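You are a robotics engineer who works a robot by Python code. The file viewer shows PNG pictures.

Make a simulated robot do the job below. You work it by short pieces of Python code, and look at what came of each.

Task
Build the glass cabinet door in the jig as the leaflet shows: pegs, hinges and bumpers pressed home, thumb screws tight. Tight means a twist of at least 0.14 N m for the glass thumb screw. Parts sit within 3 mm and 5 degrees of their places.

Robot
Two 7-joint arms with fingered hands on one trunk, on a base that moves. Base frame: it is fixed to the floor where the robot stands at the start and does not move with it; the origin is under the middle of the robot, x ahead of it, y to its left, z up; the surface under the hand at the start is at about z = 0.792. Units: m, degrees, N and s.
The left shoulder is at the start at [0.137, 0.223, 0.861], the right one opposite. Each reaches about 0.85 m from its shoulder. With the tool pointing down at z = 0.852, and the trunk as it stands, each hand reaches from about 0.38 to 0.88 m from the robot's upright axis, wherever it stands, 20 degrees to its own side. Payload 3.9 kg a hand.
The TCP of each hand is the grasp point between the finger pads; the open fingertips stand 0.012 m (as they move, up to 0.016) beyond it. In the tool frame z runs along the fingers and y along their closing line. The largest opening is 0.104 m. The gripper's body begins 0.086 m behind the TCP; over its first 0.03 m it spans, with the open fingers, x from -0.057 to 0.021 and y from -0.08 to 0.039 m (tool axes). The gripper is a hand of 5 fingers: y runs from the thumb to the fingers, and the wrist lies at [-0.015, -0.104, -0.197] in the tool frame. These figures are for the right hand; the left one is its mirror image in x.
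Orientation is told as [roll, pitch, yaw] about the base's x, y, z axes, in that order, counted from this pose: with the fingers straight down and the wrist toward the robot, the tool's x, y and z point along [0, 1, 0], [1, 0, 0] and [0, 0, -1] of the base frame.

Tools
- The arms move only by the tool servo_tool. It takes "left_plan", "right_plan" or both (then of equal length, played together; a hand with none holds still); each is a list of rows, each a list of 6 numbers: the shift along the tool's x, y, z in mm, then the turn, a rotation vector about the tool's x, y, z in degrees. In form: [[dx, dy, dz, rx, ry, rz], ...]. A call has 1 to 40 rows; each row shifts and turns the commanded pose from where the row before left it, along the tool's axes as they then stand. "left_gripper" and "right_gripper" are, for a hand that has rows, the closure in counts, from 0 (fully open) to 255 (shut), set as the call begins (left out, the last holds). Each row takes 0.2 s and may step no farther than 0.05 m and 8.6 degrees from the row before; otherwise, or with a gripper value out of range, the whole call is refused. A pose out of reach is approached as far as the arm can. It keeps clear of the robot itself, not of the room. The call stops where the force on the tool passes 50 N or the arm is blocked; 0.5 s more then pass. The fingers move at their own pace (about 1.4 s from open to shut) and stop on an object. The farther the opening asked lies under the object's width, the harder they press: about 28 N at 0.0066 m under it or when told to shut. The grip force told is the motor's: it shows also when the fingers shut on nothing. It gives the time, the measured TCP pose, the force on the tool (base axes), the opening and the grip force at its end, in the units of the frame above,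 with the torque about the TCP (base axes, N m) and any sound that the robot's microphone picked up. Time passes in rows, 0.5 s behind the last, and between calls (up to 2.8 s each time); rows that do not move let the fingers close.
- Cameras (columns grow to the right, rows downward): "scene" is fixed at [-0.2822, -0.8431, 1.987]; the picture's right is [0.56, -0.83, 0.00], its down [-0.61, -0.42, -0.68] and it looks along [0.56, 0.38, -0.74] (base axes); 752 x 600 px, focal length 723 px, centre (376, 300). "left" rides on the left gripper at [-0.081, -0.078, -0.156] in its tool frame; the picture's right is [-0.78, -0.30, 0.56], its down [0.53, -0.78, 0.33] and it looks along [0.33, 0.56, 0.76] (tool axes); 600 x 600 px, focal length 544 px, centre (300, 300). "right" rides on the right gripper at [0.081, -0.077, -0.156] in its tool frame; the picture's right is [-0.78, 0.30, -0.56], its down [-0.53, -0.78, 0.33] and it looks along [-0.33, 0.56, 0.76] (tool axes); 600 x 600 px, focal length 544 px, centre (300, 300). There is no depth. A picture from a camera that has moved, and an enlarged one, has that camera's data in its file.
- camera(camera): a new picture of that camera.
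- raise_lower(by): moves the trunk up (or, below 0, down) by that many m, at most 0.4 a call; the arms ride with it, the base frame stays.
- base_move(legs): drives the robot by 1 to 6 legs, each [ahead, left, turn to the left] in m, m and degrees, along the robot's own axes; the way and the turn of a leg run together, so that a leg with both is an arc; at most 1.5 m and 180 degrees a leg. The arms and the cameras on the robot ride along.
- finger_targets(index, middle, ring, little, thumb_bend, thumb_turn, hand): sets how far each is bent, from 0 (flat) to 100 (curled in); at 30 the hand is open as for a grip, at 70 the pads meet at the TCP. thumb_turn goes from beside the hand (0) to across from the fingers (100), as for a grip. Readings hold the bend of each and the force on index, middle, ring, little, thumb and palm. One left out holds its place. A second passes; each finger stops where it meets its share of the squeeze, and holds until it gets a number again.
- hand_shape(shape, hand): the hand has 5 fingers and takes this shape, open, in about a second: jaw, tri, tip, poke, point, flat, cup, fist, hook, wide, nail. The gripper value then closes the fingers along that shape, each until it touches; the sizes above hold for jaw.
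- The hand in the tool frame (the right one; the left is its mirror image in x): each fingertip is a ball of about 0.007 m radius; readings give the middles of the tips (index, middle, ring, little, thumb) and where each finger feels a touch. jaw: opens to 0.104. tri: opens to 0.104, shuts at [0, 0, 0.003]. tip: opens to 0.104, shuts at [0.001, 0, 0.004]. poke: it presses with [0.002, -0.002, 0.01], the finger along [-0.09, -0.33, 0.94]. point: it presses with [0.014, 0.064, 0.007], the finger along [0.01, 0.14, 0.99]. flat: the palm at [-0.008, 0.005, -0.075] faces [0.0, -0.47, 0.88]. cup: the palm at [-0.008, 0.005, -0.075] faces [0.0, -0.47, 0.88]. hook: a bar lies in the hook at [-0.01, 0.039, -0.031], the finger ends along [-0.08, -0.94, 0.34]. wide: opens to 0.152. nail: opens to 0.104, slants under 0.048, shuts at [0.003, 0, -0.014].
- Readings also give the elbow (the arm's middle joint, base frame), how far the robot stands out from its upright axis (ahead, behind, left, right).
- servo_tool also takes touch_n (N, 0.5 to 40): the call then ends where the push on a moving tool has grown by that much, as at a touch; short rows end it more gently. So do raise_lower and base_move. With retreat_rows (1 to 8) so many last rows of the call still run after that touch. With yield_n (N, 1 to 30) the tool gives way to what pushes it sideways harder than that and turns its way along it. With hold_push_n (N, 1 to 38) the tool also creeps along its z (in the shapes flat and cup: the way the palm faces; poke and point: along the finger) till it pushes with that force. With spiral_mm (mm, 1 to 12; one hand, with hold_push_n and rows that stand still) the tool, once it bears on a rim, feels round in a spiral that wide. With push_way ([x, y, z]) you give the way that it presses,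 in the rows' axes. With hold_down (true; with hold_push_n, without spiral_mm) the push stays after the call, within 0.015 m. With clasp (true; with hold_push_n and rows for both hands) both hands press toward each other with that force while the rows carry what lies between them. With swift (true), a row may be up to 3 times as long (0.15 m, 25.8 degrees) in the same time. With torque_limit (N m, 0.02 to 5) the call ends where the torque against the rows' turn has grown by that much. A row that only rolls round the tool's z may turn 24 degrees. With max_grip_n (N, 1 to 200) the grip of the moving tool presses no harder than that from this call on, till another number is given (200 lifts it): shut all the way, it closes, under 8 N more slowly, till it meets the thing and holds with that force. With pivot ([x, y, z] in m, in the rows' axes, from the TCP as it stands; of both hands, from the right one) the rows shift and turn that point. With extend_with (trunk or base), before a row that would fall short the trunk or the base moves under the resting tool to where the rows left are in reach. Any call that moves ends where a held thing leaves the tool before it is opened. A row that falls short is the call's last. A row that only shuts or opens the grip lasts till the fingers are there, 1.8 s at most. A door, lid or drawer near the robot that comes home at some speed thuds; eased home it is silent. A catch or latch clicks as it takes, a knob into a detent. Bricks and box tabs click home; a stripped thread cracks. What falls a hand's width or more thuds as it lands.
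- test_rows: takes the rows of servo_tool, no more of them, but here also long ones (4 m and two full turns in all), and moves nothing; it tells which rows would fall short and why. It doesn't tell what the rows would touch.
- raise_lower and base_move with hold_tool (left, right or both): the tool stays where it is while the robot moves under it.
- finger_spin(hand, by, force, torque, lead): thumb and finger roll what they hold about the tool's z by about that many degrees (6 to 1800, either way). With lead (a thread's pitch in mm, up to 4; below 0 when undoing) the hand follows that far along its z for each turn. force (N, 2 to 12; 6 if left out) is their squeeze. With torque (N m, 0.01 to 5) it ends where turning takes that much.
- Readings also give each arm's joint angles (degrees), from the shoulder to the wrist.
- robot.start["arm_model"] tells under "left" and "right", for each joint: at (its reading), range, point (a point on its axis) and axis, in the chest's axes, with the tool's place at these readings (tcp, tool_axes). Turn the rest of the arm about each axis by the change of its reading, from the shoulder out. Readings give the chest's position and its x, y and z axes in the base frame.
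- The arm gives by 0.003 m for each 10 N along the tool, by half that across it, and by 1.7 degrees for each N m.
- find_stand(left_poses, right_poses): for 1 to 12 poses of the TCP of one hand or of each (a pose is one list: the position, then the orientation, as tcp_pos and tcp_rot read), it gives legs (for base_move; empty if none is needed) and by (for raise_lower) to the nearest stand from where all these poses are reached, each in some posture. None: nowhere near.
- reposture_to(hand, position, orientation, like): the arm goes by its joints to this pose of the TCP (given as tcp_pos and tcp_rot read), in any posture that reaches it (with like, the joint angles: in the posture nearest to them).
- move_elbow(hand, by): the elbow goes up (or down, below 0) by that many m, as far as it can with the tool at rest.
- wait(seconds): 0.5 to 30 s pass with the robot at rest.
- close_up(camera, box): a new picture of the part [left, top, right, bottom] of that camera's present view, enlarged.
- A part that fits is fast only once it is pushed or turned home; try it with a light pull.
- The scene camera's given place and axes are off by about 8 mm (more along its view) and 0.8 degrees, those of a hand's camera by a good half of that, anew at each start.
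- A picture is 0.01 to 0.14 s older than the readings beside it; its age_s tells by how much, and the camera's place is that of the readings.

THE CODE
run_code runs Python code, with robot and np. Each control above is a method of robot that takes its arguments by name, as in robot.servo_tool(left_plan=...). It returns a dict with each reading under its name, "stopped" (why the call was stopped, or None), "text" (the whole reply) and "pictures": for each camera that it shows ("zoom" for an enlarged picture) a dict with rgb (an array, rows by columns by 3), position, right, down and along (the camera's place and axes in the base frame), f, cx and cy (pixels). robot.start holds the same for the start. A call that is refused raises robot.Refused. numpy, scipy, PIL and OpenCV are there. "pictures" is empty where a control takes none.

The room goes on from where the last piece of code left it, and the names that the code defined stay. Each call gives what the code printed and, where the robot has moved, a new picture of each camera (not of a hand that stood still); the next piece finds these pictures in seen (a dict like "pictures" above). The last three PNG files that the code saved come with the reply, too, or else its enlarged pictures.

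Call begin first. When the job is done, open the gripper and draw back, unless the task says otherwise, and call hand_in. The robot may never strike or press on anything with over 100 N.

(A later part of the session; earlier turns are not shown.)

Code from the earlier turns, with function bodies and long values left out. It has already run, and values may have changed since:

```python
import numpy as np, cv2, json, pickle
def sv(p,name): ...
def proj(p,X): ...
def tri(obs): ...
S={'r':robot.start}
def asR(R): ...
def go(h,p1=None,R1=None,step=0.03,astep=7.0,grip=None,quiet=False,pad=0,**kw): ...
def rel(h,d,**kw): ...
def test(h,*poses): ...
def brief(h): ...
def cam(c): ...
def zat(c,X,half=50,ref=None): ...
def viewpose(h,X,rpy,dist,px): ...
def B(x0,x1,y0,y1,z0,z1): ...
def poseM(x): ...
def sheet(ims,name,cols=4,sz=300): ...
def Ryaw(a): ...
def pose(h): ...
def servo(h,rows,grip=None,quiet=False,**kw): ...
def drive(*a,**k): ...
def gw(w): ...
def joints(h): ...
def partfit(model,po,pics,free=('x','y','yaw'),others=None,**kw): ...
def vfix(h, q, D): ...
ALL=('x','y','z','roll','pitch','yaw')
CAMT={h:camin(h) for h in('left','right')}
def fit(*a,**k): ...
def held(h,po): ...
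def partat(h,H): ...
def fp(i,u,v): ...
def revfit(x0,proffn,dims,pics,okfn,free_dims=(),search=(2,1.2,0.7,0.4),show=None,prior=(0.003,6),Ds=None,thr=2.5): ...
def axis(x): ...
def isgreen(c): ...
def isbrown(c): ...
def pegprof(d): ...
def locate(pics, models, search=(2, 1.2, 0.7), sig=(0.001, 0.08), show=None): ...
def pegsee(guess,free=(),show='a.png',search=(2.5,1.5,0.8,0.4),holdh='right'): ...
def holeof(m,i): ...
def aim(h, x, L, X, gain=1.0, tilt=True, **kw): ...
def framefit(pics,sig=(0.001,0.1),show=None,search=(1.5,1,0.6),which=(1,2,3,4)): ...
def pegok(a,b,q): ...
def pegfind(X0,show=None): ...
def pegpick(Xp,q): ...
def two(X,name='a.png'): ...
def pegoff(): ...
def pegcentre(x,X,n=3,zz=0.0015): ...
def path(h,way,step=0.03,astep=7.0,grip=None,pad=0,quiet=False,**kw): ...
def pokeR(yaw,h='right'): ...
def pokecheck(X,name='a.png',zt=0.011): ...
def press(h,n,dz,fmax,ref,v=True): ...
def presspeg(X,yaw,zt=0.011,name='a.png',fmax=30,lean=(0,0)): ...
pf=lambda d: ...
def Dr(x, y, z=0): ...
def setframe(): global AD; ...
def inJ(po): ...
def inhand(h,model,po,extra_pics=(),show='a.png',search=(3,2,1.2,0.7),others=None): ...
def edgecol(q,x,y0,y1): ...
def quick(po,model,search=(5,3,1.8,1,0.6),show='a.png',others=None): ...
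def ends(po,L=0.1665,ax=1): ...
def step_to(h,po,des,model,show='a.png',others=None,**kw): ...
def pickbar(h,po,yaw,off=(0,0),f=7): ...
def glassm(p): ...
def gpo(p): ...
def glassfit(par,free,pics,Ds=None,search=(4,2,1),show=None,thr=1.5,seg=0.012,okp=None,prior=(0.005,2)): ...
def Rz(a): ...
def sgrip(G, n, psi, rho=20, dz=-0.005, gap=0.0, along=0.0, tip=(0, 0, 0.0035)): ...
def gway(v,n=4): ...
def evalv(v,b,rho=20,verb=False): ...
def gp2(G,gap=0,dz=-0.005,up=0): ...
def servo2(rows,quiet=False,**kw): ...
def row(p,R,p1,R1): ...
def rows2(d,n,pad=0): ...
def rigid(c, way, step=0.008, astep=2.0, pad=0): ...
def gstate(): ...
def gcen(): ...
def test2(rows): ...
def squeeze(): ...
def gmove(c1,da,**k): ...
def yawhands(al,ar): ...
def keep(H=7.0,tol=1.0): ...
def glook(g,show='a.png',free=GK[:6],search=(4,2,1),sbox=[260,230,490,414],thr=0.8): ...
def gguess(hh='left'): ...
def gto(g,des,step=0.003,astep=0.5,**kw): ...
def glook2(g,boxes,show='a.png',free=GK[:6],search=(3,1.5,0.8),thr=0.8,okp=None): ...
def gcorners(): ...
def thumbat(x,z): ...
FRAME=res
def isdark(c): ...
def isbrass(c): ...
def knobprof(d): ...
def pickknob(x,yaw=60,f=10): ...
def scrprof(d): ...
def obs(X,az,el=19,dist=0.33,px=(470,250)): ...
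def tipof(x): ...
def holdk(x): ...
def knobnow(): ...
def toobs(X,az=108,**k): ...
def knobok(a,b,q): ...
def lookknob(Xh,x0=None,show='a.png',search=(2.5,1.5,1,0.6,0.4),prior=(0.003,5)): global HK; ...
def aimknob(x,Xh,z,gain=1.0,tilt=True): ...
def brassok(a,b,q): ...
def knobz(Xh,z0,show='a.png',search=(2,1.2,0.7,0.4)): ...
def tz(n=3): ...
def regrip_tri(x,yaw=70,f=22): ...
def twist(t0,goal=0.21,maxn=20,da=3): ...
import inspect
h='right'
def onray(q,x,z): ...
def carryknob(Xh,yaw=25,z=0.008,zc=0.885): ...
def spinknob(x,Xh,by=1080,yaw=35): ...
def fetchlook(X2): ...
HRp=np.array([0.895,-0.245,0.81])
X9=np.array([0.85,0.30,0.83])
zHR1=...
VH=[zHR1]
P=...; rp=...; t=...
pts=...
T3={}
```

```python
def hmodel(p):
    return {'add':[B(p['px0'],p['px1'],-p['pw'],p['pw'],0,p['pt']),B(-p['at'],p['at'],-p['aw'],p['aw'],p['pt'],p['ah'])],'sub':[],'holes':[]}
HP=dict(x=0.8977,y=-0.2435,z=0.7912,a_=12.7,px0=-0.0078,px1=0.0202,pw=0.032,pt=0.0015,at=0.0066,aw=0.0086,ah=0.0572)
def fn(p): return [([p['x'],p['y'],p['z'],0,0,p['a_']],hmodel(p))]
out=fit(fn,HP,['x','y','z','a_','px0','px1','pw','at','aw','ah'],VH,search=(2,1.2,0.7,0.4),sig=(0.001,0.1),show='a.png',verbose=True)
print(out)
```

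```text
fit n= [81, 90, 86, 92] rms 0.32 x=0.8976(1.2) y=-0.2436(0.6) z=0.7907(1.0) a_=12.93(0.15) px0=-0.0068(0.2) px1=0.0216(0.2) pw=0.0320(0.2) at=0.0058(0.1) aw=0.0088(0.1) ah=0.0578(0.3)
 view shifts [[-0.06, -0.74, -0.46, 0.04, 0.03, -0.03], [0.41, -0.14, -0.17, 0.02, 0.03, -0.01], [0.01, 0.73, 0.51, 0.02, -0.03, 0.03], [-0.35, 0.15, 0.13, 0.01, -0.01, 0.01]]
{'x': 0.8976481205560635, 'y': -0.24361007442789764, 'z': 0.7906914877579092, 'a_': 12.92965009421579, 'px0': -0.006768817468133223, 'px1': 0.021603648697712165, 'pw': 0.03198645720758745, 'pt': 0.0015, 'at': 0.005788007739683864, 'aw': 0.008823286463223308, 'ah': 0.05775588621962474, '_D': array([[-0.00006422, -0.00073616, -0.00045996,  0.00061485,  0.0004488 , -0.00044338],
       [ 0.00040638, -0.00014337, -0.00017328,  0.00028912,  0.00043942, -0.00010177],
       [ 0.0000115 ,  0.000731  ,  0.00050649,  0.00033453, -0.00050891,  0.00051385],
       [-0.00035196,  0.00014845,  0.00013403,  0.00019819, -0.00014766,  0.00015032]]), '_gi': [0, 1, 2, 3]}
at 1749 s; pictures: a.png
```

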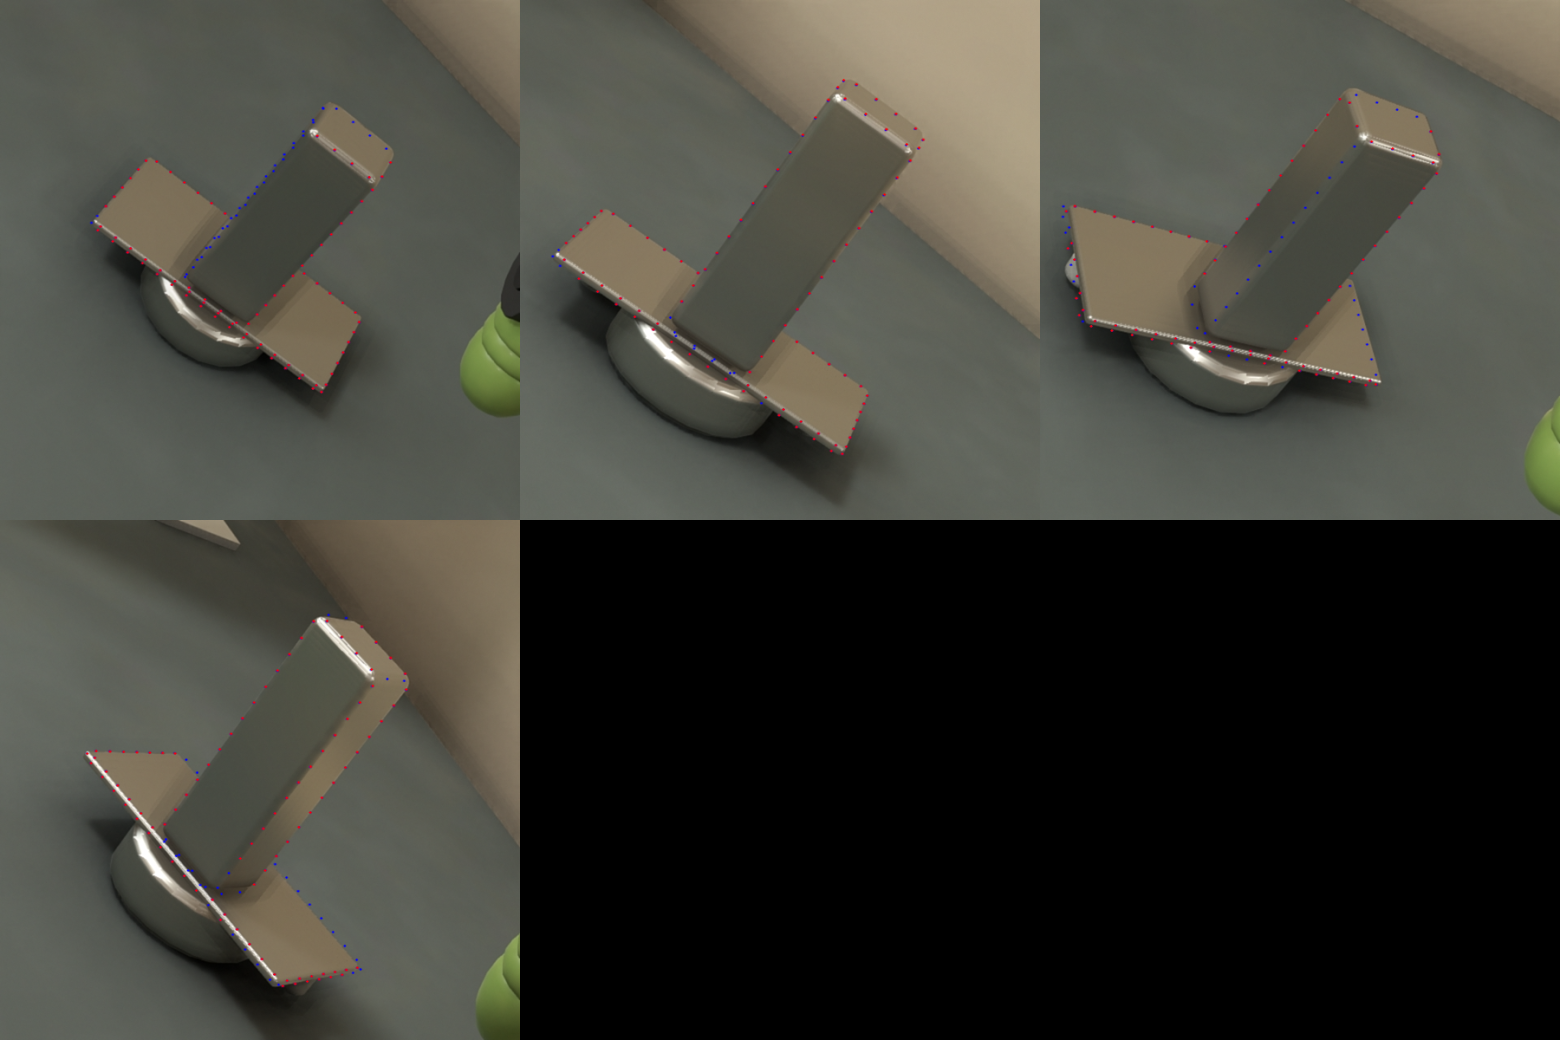

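```python
import cv2
from PIL import Image
HP.update({k:v for k,v in out.items() if not k.startswith('_')})
HM=hmodel(HP);HRpo=[HP['x'],HP['y'],HP['z'],0,0,HP['a_']]
def shiftq(q,D):
    q2=dict(q);return q2
print([k for k in VH[0].keys()]);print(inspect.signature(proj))
def hdraw(q,po,cx=0.0,dz=0.0095,r=0.0175,dD=None,col=(0,255,255)):
    im=np.ascontiguousarray(q['rgb']).copy();t,R=poseM(po)
    if dD is not None: t=t+dD
    def pl(P,c,closed=True):
        uv=np.array([np.array(proj(q,t+R@p)).ravel()[:2] for p in P]);cv2.polylines(im,[np.round(uv*16).astype(np.int32)],closed,c,1,cv2.LINE_AA,4)
    a=np.linspace(0,2*np.pi,48,endpoint=False)
    for z in (0,-dz): pl(np.c_[cx+r*np.cos(a),r*np.sin(a),z+0*a],col)
    for s in (-1,1): pl(np.c_[cx+0.0096+0.004*np.cos(a),s*0.025+0.004*np.sin(a),-dz+0*a],(255,255,0))
    for b in HM['add']:
        pl(np.array([[b[0],b[1],b[5]],[b[3],b[1],b[5]],[b[3],b[4],b[5]],[b[0],b[4],b[5]]]),(255,0,0))
    q2=dict(q);q2['rgb']=im;return q2
sheet([hdraw(q,HRpo,dD=-D[:3]) for q,D in zip(VH,out['_D'])],'a.png',2,700)
sheet([hdraw(q,HRpo,dD=D[:3]) for q,D in zip(VH,out['_D'])],'b.png',2,700)
```

```text
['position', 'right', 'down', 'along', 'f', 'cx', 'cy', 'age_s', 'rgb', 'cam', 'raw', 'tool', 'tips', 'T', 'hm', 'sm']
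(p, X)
at 1749 s; pictures: a.png, b.png
```

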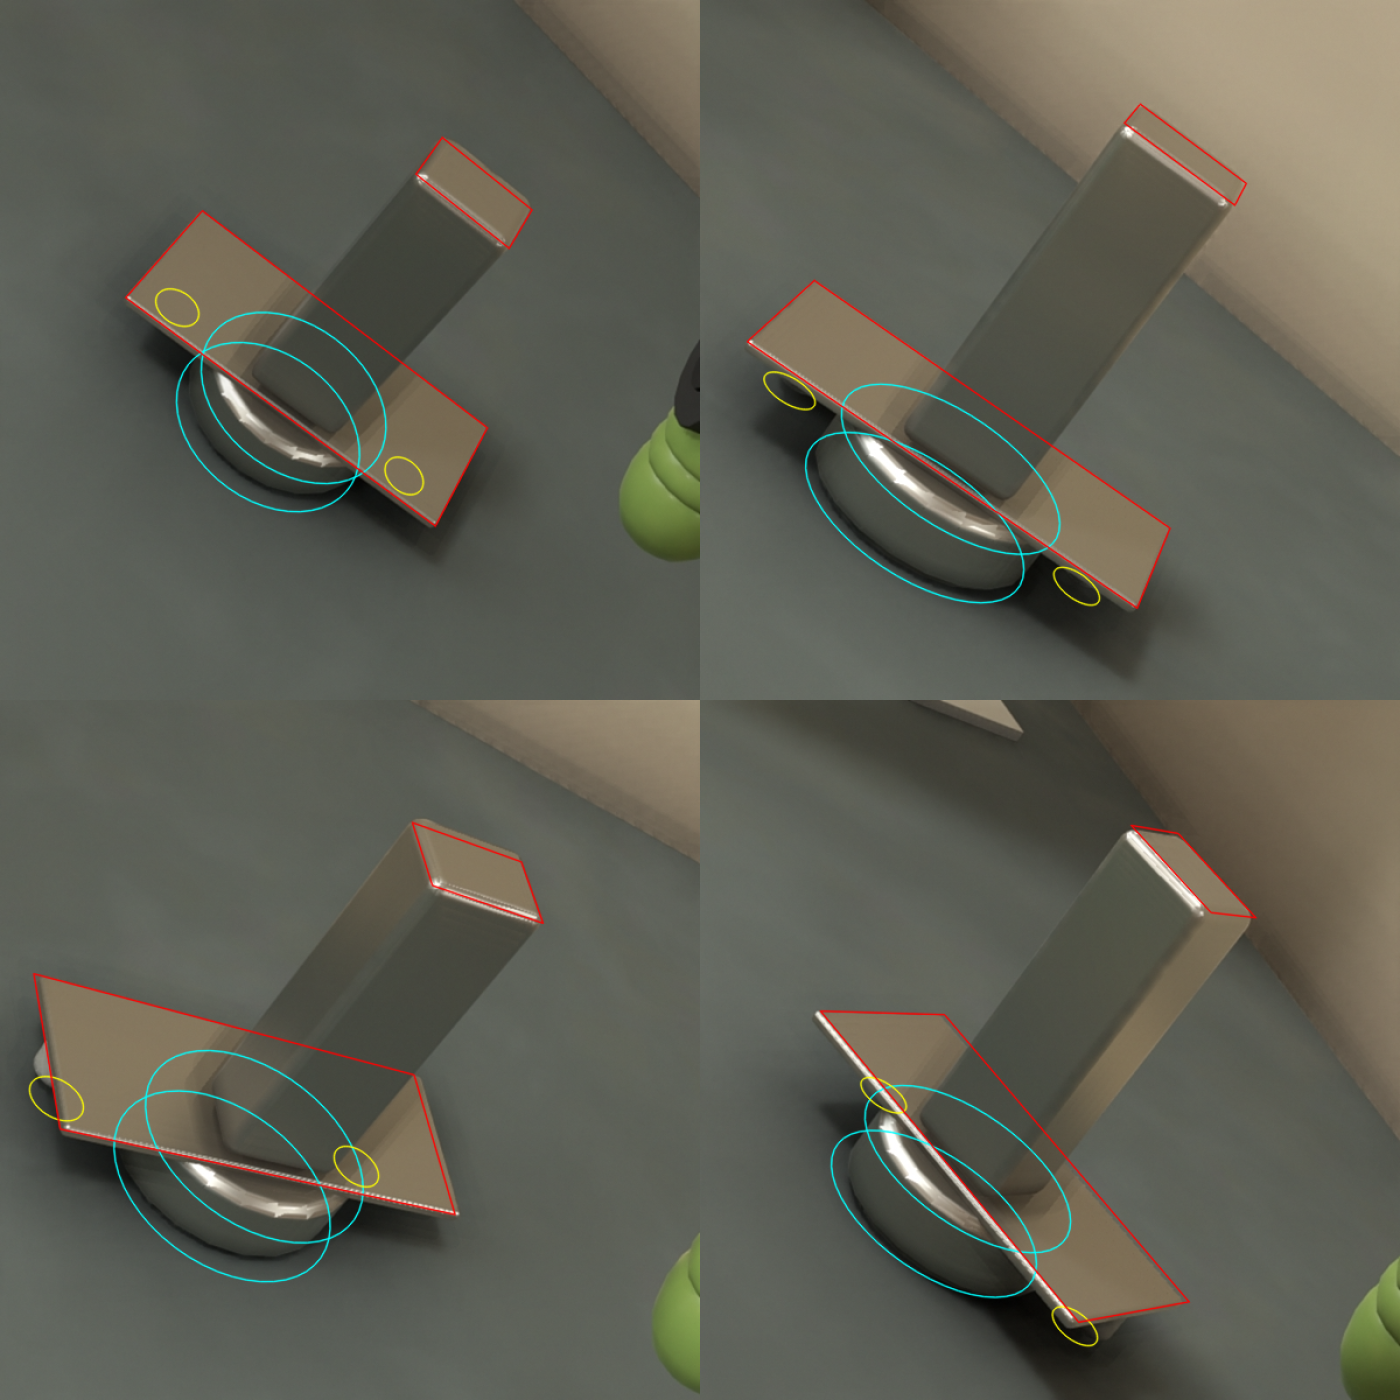

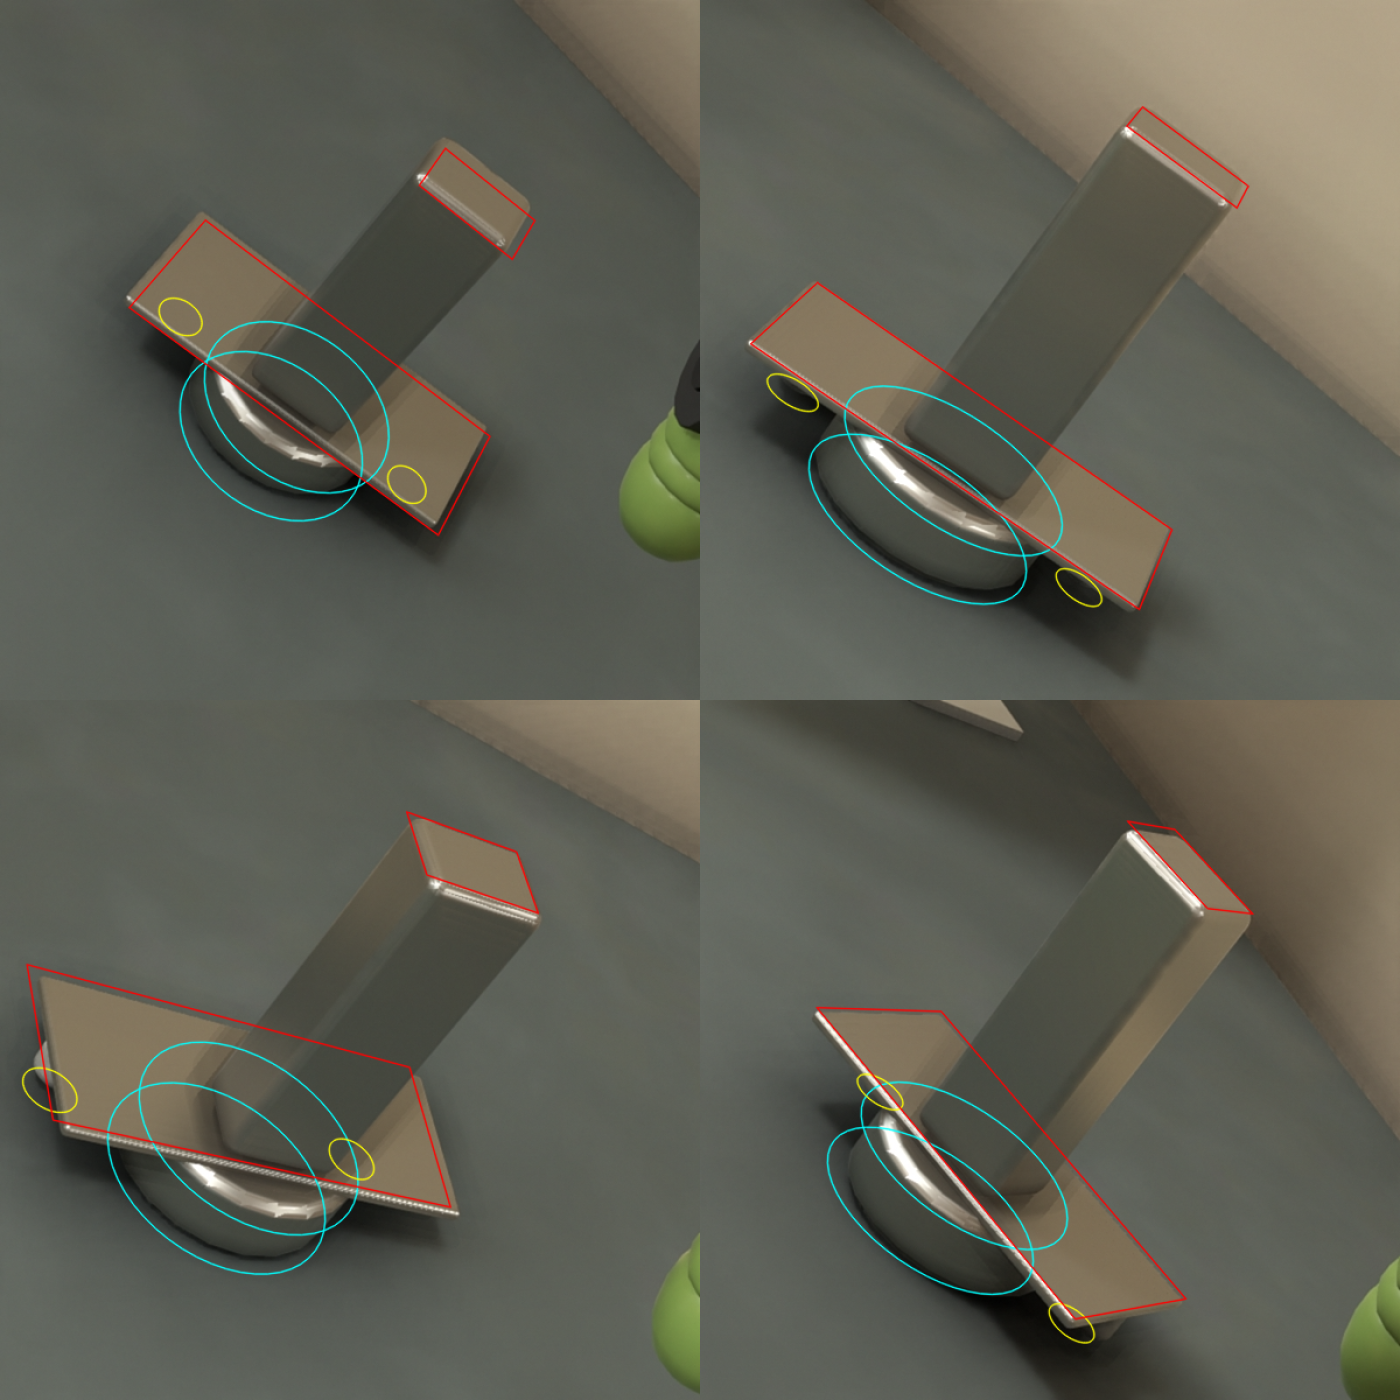

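```python
sheet([hdraw(q,HRpo,cx=0.004,r=0.0173,dD=-D[:3]) for q,D in zip(VH,out['_D'])],'a.png',2,700)
C_R=holeof(FRAME[2],7);C_L=holeof(FRAME[2],2);print(C_R,C_L)
G=np.array([HP['x'],HP['y'],0.828])
for yaw in (12.9,102.9):
    t=test(h,(G+[-0.05,-0.05,0.08],Ryaw(40)),(G+[0,0,0.06],Ryaw(yaw)),(G,Ryaw(yaw)));print(yaw,t['text'][:250].replace('\n',' '))
```

```text
[ 0.69054169 -0.19457636  0.8121    ] [0.69272138 0.04925947 0.8121    ]
test 10 right hand would fall short: row 5, 6, 7, 10 (row 5: the arm is stretched; short by 0.02 m and 7.0 degrees; the last pose is in reach with the trunk moved by -0.2 m; with extend_with the robot looks for a place from which the rows are in reach)
right fingertips at the last pose, as now bent (base frame): [[0.822, -0.474, 0.824], [0.821, -0.491, 0.824], [0.787, -0.506, 0.884], [0.785, -0.518, 0.89], [0.767, -0.48, 0.825]]
12.9 right hand would fall short: row 5, 6, 7, 10 (row 5: the arm is stretched; short by 0.02 m and 7.0 degrees; the last pose is in reach with the trunk moved by -0.2 m; with extend_with the robot looks for a place from which the rows are in reach) right
test 14 right hand would fall short: row 5, 6, 7, 8, 9, 10, 11, 12 (row 5: the arm is stretched; short by 0.011 m and 8.0 degrees; no clear posture reaches the last pose from here; it does with the base 0.2 m ahead and 0.0 to the left and the trunk moved by -0.15; with extend_with the robot looks for a place from which the rows are in reach)
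right fingertips at the last pose, as now bent (base frame): [[0.787, -0.454, 0.824], [0.804, -0.455, 0.824], [0.819, -0.49, 0.884], [0.831, -0.491, 0.89], [0.793, -0.509, 0.825]]
102.9 right hand would fall short: row 5, 6, 7, 8, 9, 10, 11, 12 (row 5: the arm is stretched; short by 0.011 m and 8.0 degrees; no clear posture reaches the last pose from here; it does with the base 0.2 m ahead and 0.0 to the left and the trunk moved by
at 1749 s; pictures: scene, a.png
```

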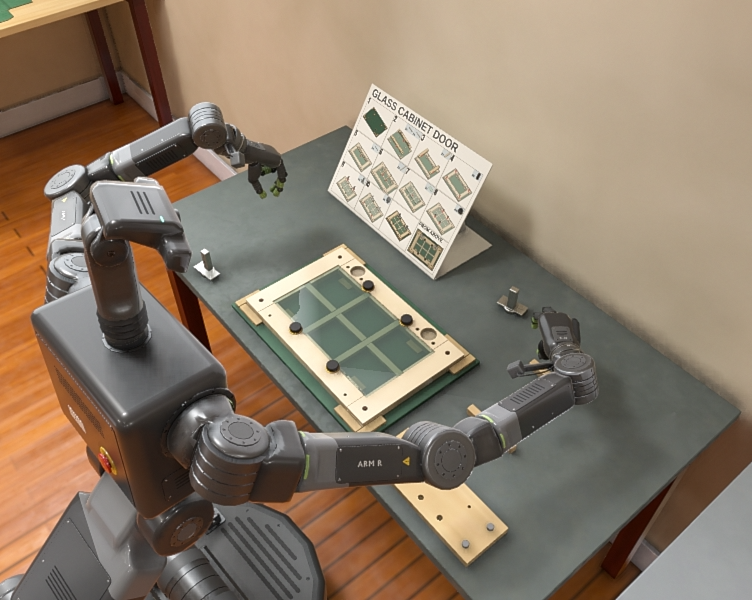

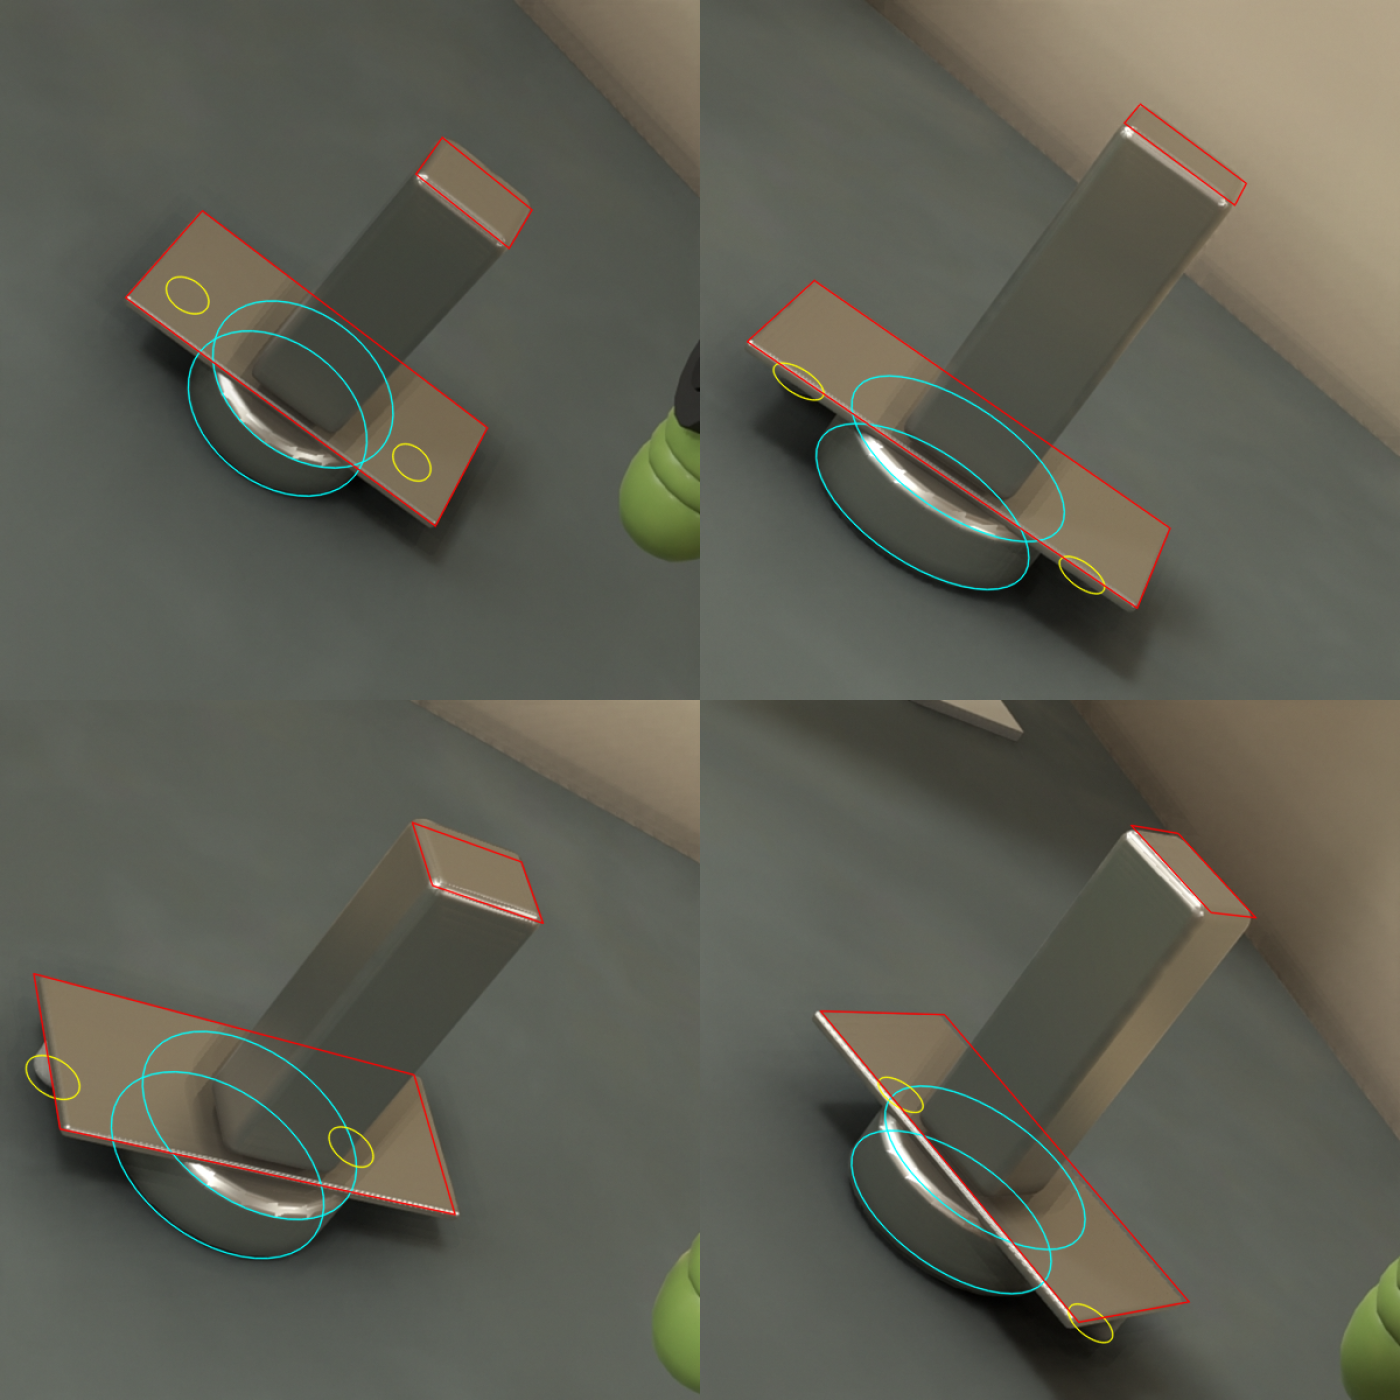

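```python
p,_=pose(h)
path(h,[(p+[-0.03,0,0.06],None),(np.array([0.70,-0.33,0.93]),Ryaw(20))],quiet=True)
drive(0.185,-0.141,3)
print(brief(h));joints(h)
G=np.array([HP['x'],HP['y'],0.828])
GR=C_R+[0.003,0,0.037]
t=test(h,(G+[0,0,0.06],Ryaw(12.9)),(G,Ryaw(12.9)),(G+[0,0,0.07],Ryaw(12.9)),(np.array([0.78,-0.25,0.90]),Ryaw(90)),(GR+[0,0,0.05],Ryaw(135)),(GR+[0,0,0.05],Ryaw(179.5)),(GR,Ryaw(179.5)));print(t['text'][:400])
```

```text
base [ 0.1829 -0.1441  3.    ] None 
R p=[0.7864, -0.3333, 0.9307] rot=[0.0, 0.1, 19.8] F=[-0.0, 0.7, 0.1] T=[0.01, -0.01, 0.01] w=0.0400 g=0.2 ff=[0.0, 0.0, 0.1, 0.0, 0.0, 0.1]
right [76.1, 45.3, -56.9, 93.3, 61.5, -75.3, 24.2] elbow [ 0.474 -0.572  1.035]
test 30 every row is in reach
right fingertips at the last pose, as now bent (base frame): [[0.586, -0.38, 0.844], [0.59, -0.363, 0.844], [0.628, -0.357, 0.904], [0.632, -0.345, 0.91], [0.641, -0.386, 0.845]]
every row is in reach
right fingertips at the last pose, as now bent (base frame): [[0.586, -0.38, 0.844], [0.59, -0.363, 0.844], [0.628, -0.357, 0.904], [0.632, -0.345, 0.91], [0.641, -0.386, 0.845]]
at 1753 s; pictures: scene, right, left
```

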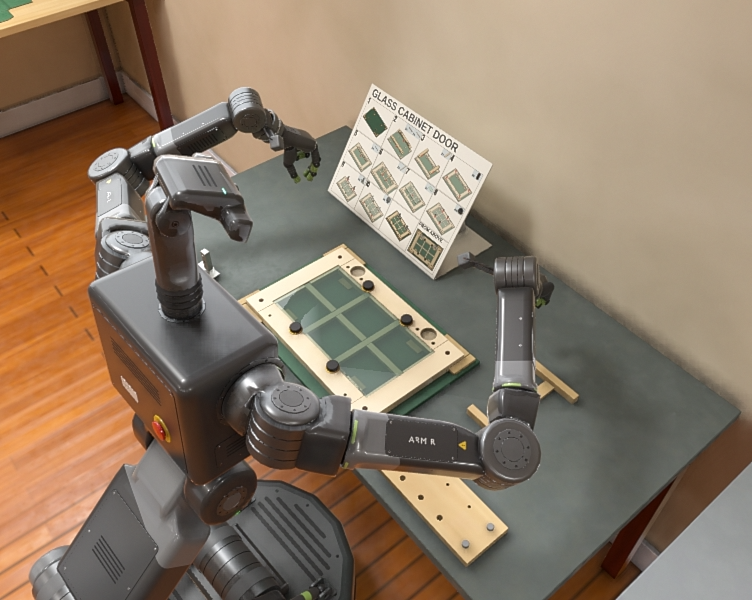

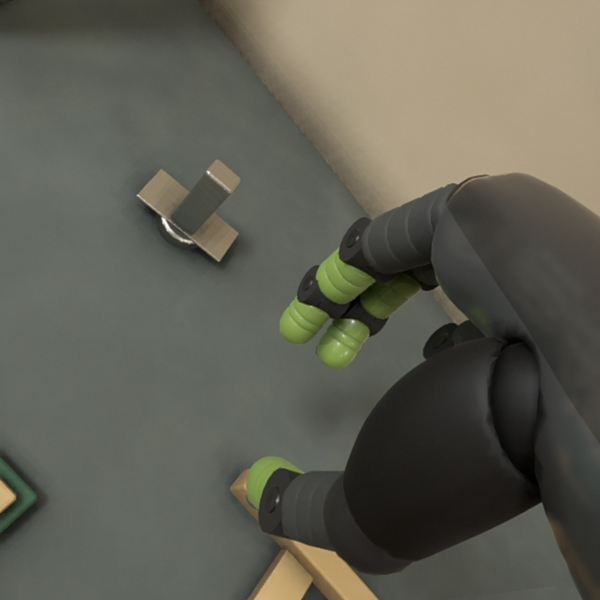

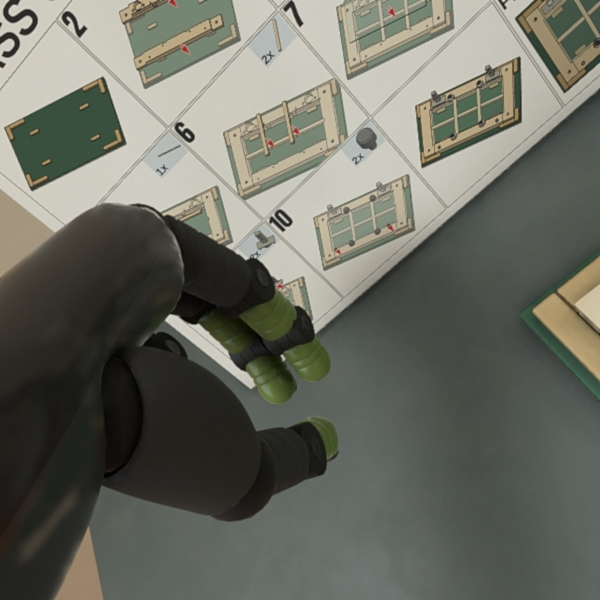

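```python
go(h,G+[0,0,0.055],Ryaw(12.9),grip=gw(0.036),pad=2)
q=cam('right');z=zat('right',G-[0,0,0.015],100,q)
po,D=partfit(HM,HRpo,[z],free=('x','y','yaw'),search=(5,3,2,1.2,0.7),show='a.png');print(np.round(po,4),D)
```

```text
R p=[0.8978, -0.2442, 0.8829] rot=[0.0, 0.0, 12.8] F=[-0.6, 0.9, 0.4] T=[0.01, 0.01, 0.04] w=0.0363 g=0.0 ff=[0.0, 0.1, 0.0, 0.0, 0.1, 0.0]  
[ 0.8972 -0.2427  0.7907  0.      0.     13.546 ] [[ 0.00000139 -0.00000226 -0.00006688 -0.00005672 -0.00013016 -0.00000299]]
at 1755 s; pictures: scene, right, a.png
```

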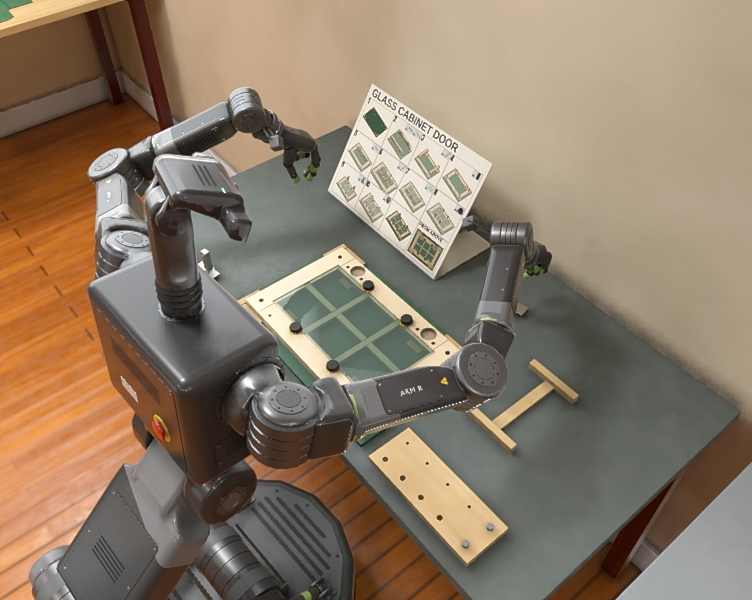

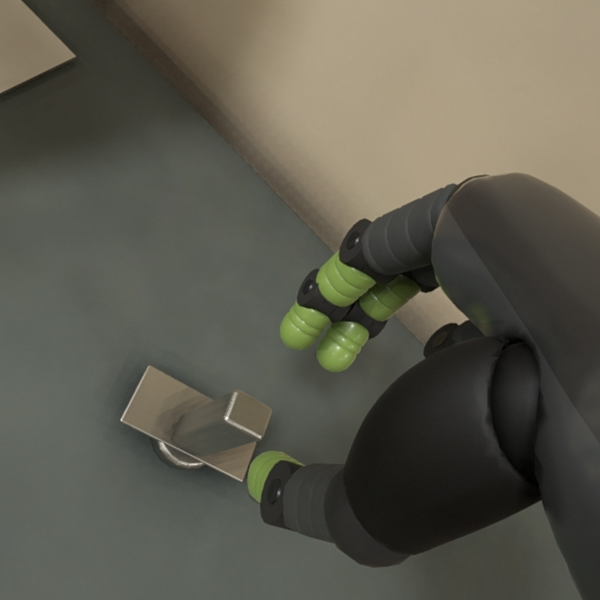

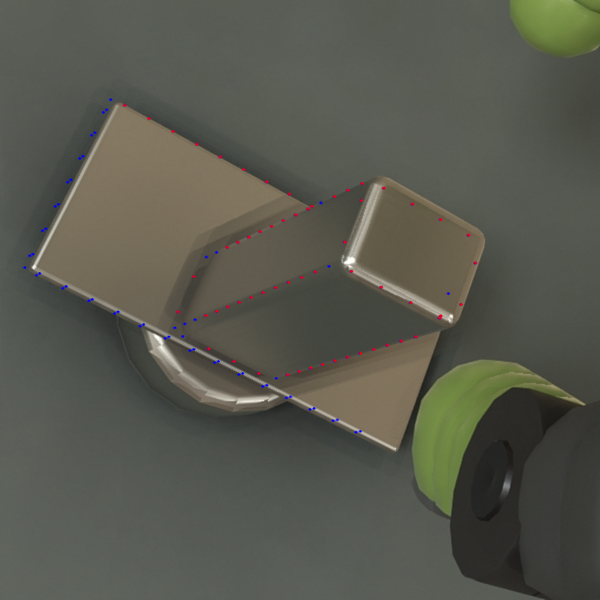

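```python
VH.append(z)
HP2=dict(HP);HP2.update(x=HP['x']+0.0009,at=0.0068,px0=-0.0079,px1=0.0205,aw=0.009)
P5=[VH[0],VH[1],VH[2],VH[3],z]
out=fit(fn,HP2,['x','y','z','a_','px0','px1','pw','at','aw','ah'],P5,search=(2,1.2,0.7,0.4),sig=(0.0015,0.2),show='a.png',verbose=True)
HP2.update({k:v for k,v in out.items() if not k.startswith('_')})
HM=hmodel(HP2);HRpo=[HP2['x'],HP2['y'],HP2['z'],0,0,HP2['a_']]
sv(hdraw(z,HRpo,cx=0.002,r=0.0175,dD=-out['_D'][4][:3]),'b.png')
```

```text
fit n= [86, 94, 95, 93, 53] rms 0.33 x=0.8982(1.3) y=-0.2433(0.7) z=0.7907(1.3) a_=13.02(0.17) px0=-0.0075(0.1) px1=0.0207(0.2) pw=0.0320(0.2) at=0.0064(0.1) aw=0.0086(0.1) ah=0.0576(0.3)
 view shifts [[0.02, -0.19, -0.6, -0.07, 0.06, -0.08], [0.6, 0.05, -0.18, 0.02, 0.1, 0.01], [0.73, 0.41, -0.35, 0.1, -0.03, 0.14], [-1.02, -0.47, 0.59, 0.08, -0.01, 0.0], [-0.32, 0.19, 0.54, 0.02, -0.09, -0.04]]
at 1755 s; pictures: a.png, b.png
```

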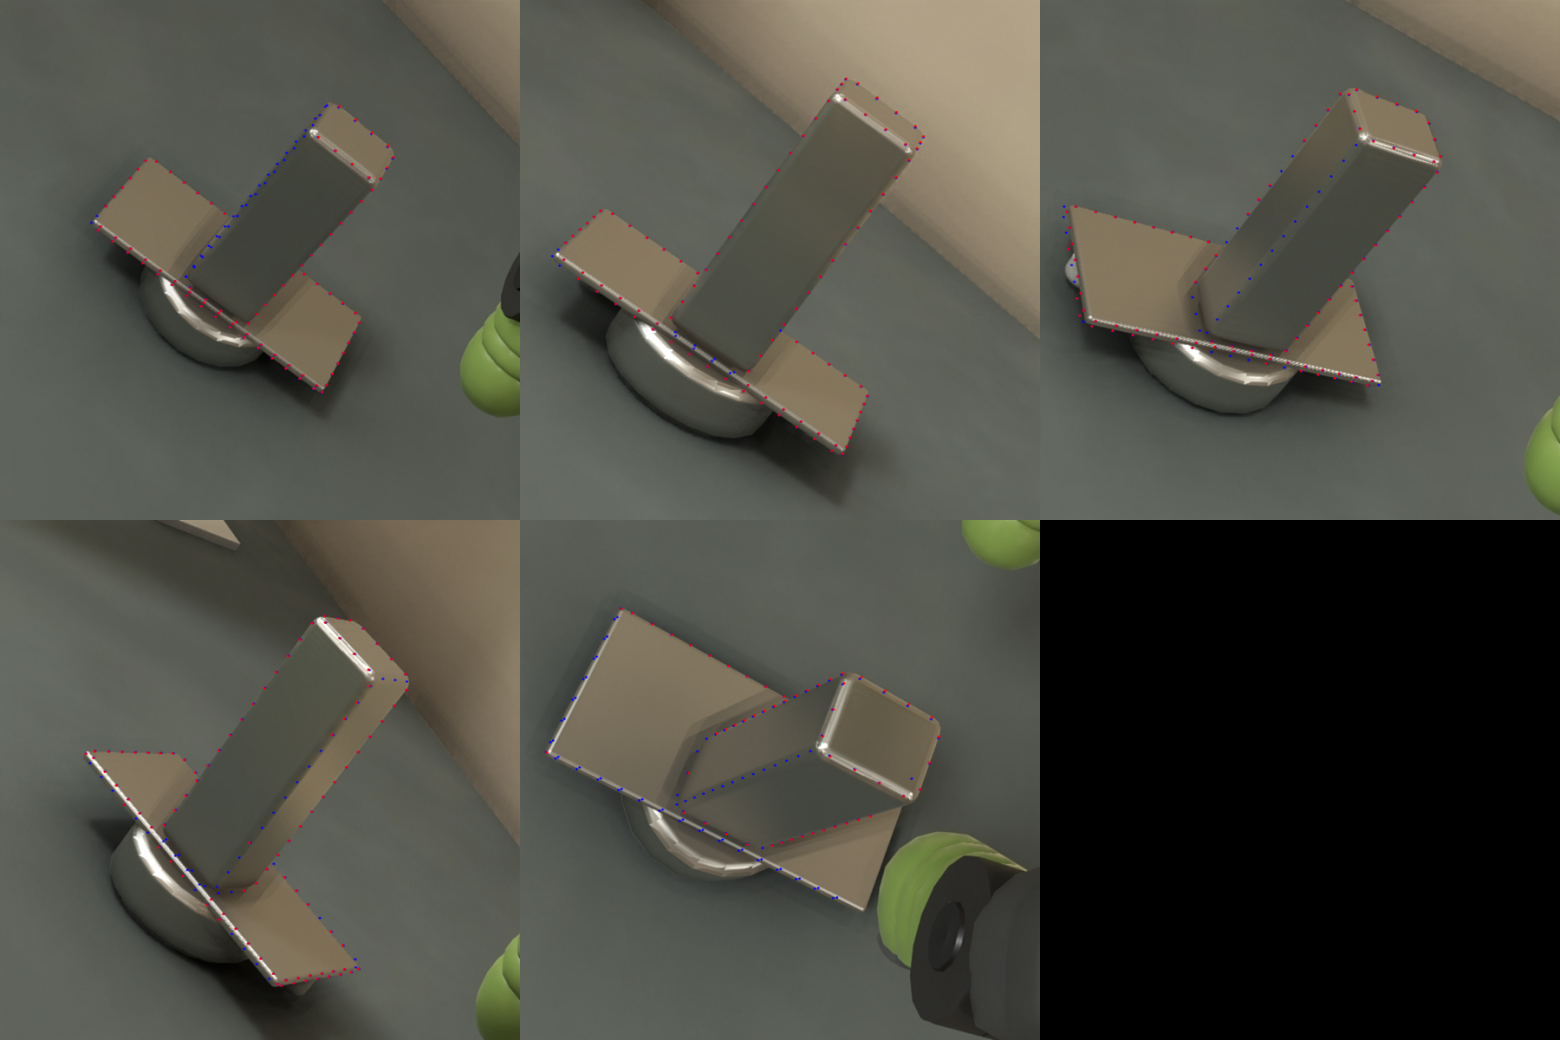

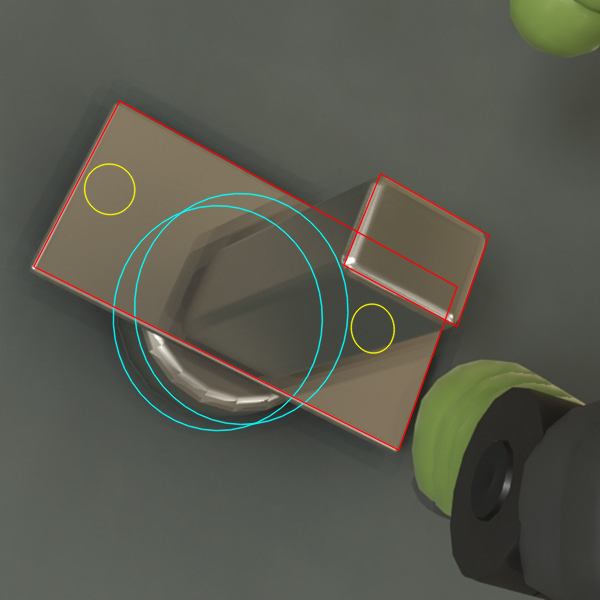

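```python
vfix(h,z,out['_D'][4])
def hgrip(po,zg=0.037):
    t,R=poseM(po);return t+R@np.array([0,0,zg])
Gp=hgrip(HRpo);R=Ryaw(HRpo[5])
go(h,Gp+[0,0,0.022],R,step=0.008,pad=1,quiet=True)
go(h,Gp,R,step=0.004,pad=2,touch_n=4)
q=cam('right');z=zat('right',Gp-[0,0,0.015],110,q)
po,D=partfit(HM,HRpo,[z],free=('x','y','z'),search=(3,2,1.2,0.7),show='a.png');print(np.round(po,4))
print('in tool',np.round(held(h,po)[0]*1e3,1),np.round(S['right_fingertips'],4))
```

```text
R p=[0.8984, -0.2429, 0.8273] rot=[0.0, 0.0, 13.0] F=[0.2, 0.6, -0.4] T=[0.02, -0.0, -0.01] w=0.0363 g=0.1 ff=[0.1, 0.1, 0.0, 0.0, 0.1, 0.1]  
[ 0.8987 -0.2442  0.7898  0.      0.     13.0186]
in tool [-1.3  0.  37.5] [[ 0.0082  0.0248  0.0045]
 [-0.0089  0.0251  0.0032]
 [-0.0255 -0.0069 -0.0545]
 [-0.0366 -0.008  -0.061 ]
 [ 0.0005 -0.0258  0.003 ]]
at 1758 s; pictures: scene, right, a.png
```

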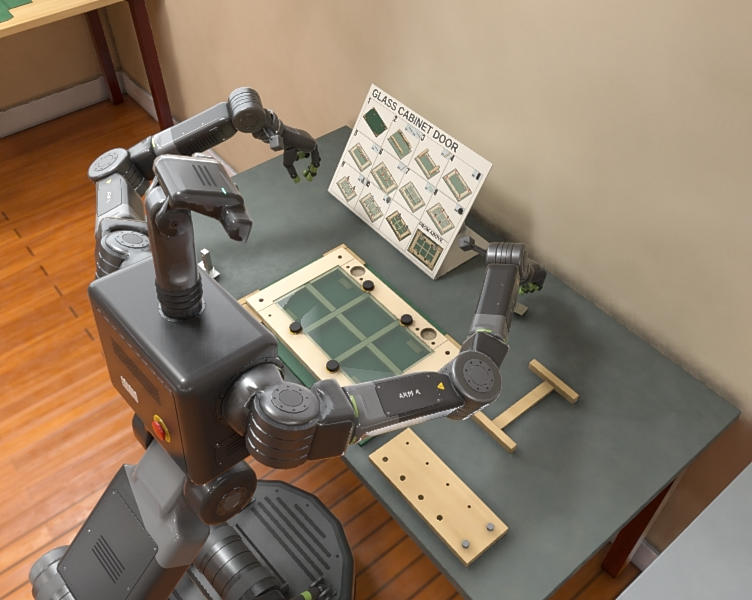

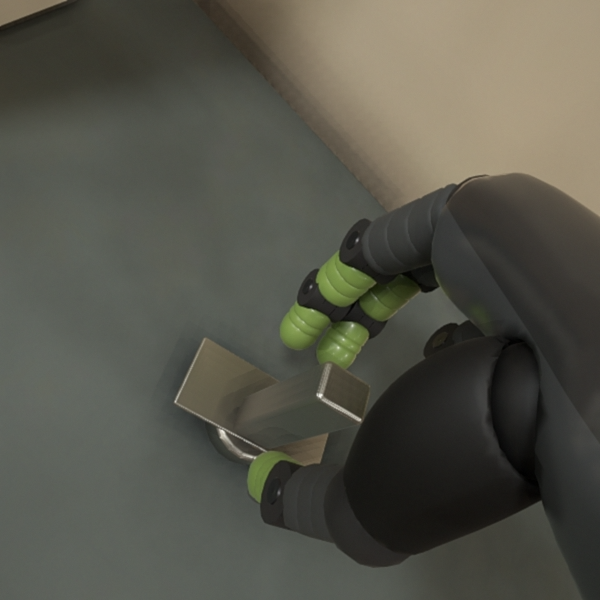

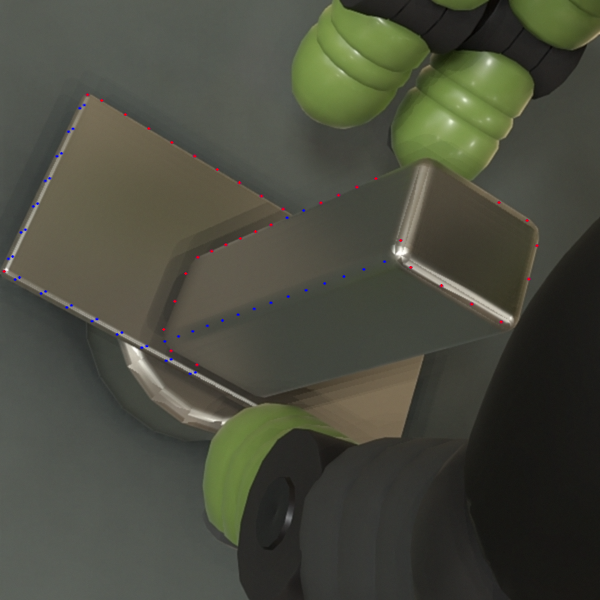

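```python
rel(h,R@np.array([-0.0009,0.0003,0]),pad=2,quiet=True)
r=servo(h,[[0]*6]*8,grip=255,max_grip_n=15);print(S['right_touch'],np.round(S['right_fingertips'],4)[[0,1,4]].tolist())
H=held(h,po)
rel(h,[0,0,0.01],step=0.002,quiet=True);rel(h,[0,0,0.02],step=0.005,pad=3)
po=partat(h,H)
q=cam('right');z=zat('right',np.array(po[:3])+[0,0,0.02],130,q)
po,D=partfit(HM,po,[z],free=ALL,search=(3,2,1.2,0.7),show='a.png');print(np.round(po,4))
H=held(h,po);print('in tool',np.round(H[0]*1e3,1),S['right_touch'])
```

```text
R p=[0.8994, -0.2433, 0.8271] rot=[0.0, 0.0, 13.1] F=[0.2, 0.3, -0.2] T=[0.01, 0.0, 0.01] w=0.0063 g=14.4 ff=[8.4, 7.2, 0.1, 0.0, 15.6, 0.0]  
[[0.0089, 0.0052, 0.0041], [-0.0077, 0.0062, 0.0036], None, None, [-0.0001, -0.0089, 0.003]] [[0.0089, 0.0091, 0.0038], [-0.0081, 0.0116, 0.0041], [-0.0001, -0.0136, 0.0031]]
R p=[0.8994, -0.2431, 0.8573] rot=[0.0, 0.0, 13.1] F=[-0.8, 0.8, -0.1] T=[0.0, -0.01, 0.0] w=0.0063 g=14.8 ff=[9.3, 6.6, 0.0, 0.1, 15.9, 0.1]  
[ 0.8967 -0.243   0.8249 -0.2209  0.3313 14.5187]
in tool [ 0.7 -2.6 32.4] [[0.0097, 0.0055, 0.0039], [-0.0082, 0.0059, 0.0035], None, None, [0.0014, -0.0073, 0.0028]]
at 1765 s; pictures: scene, right, a.png
```

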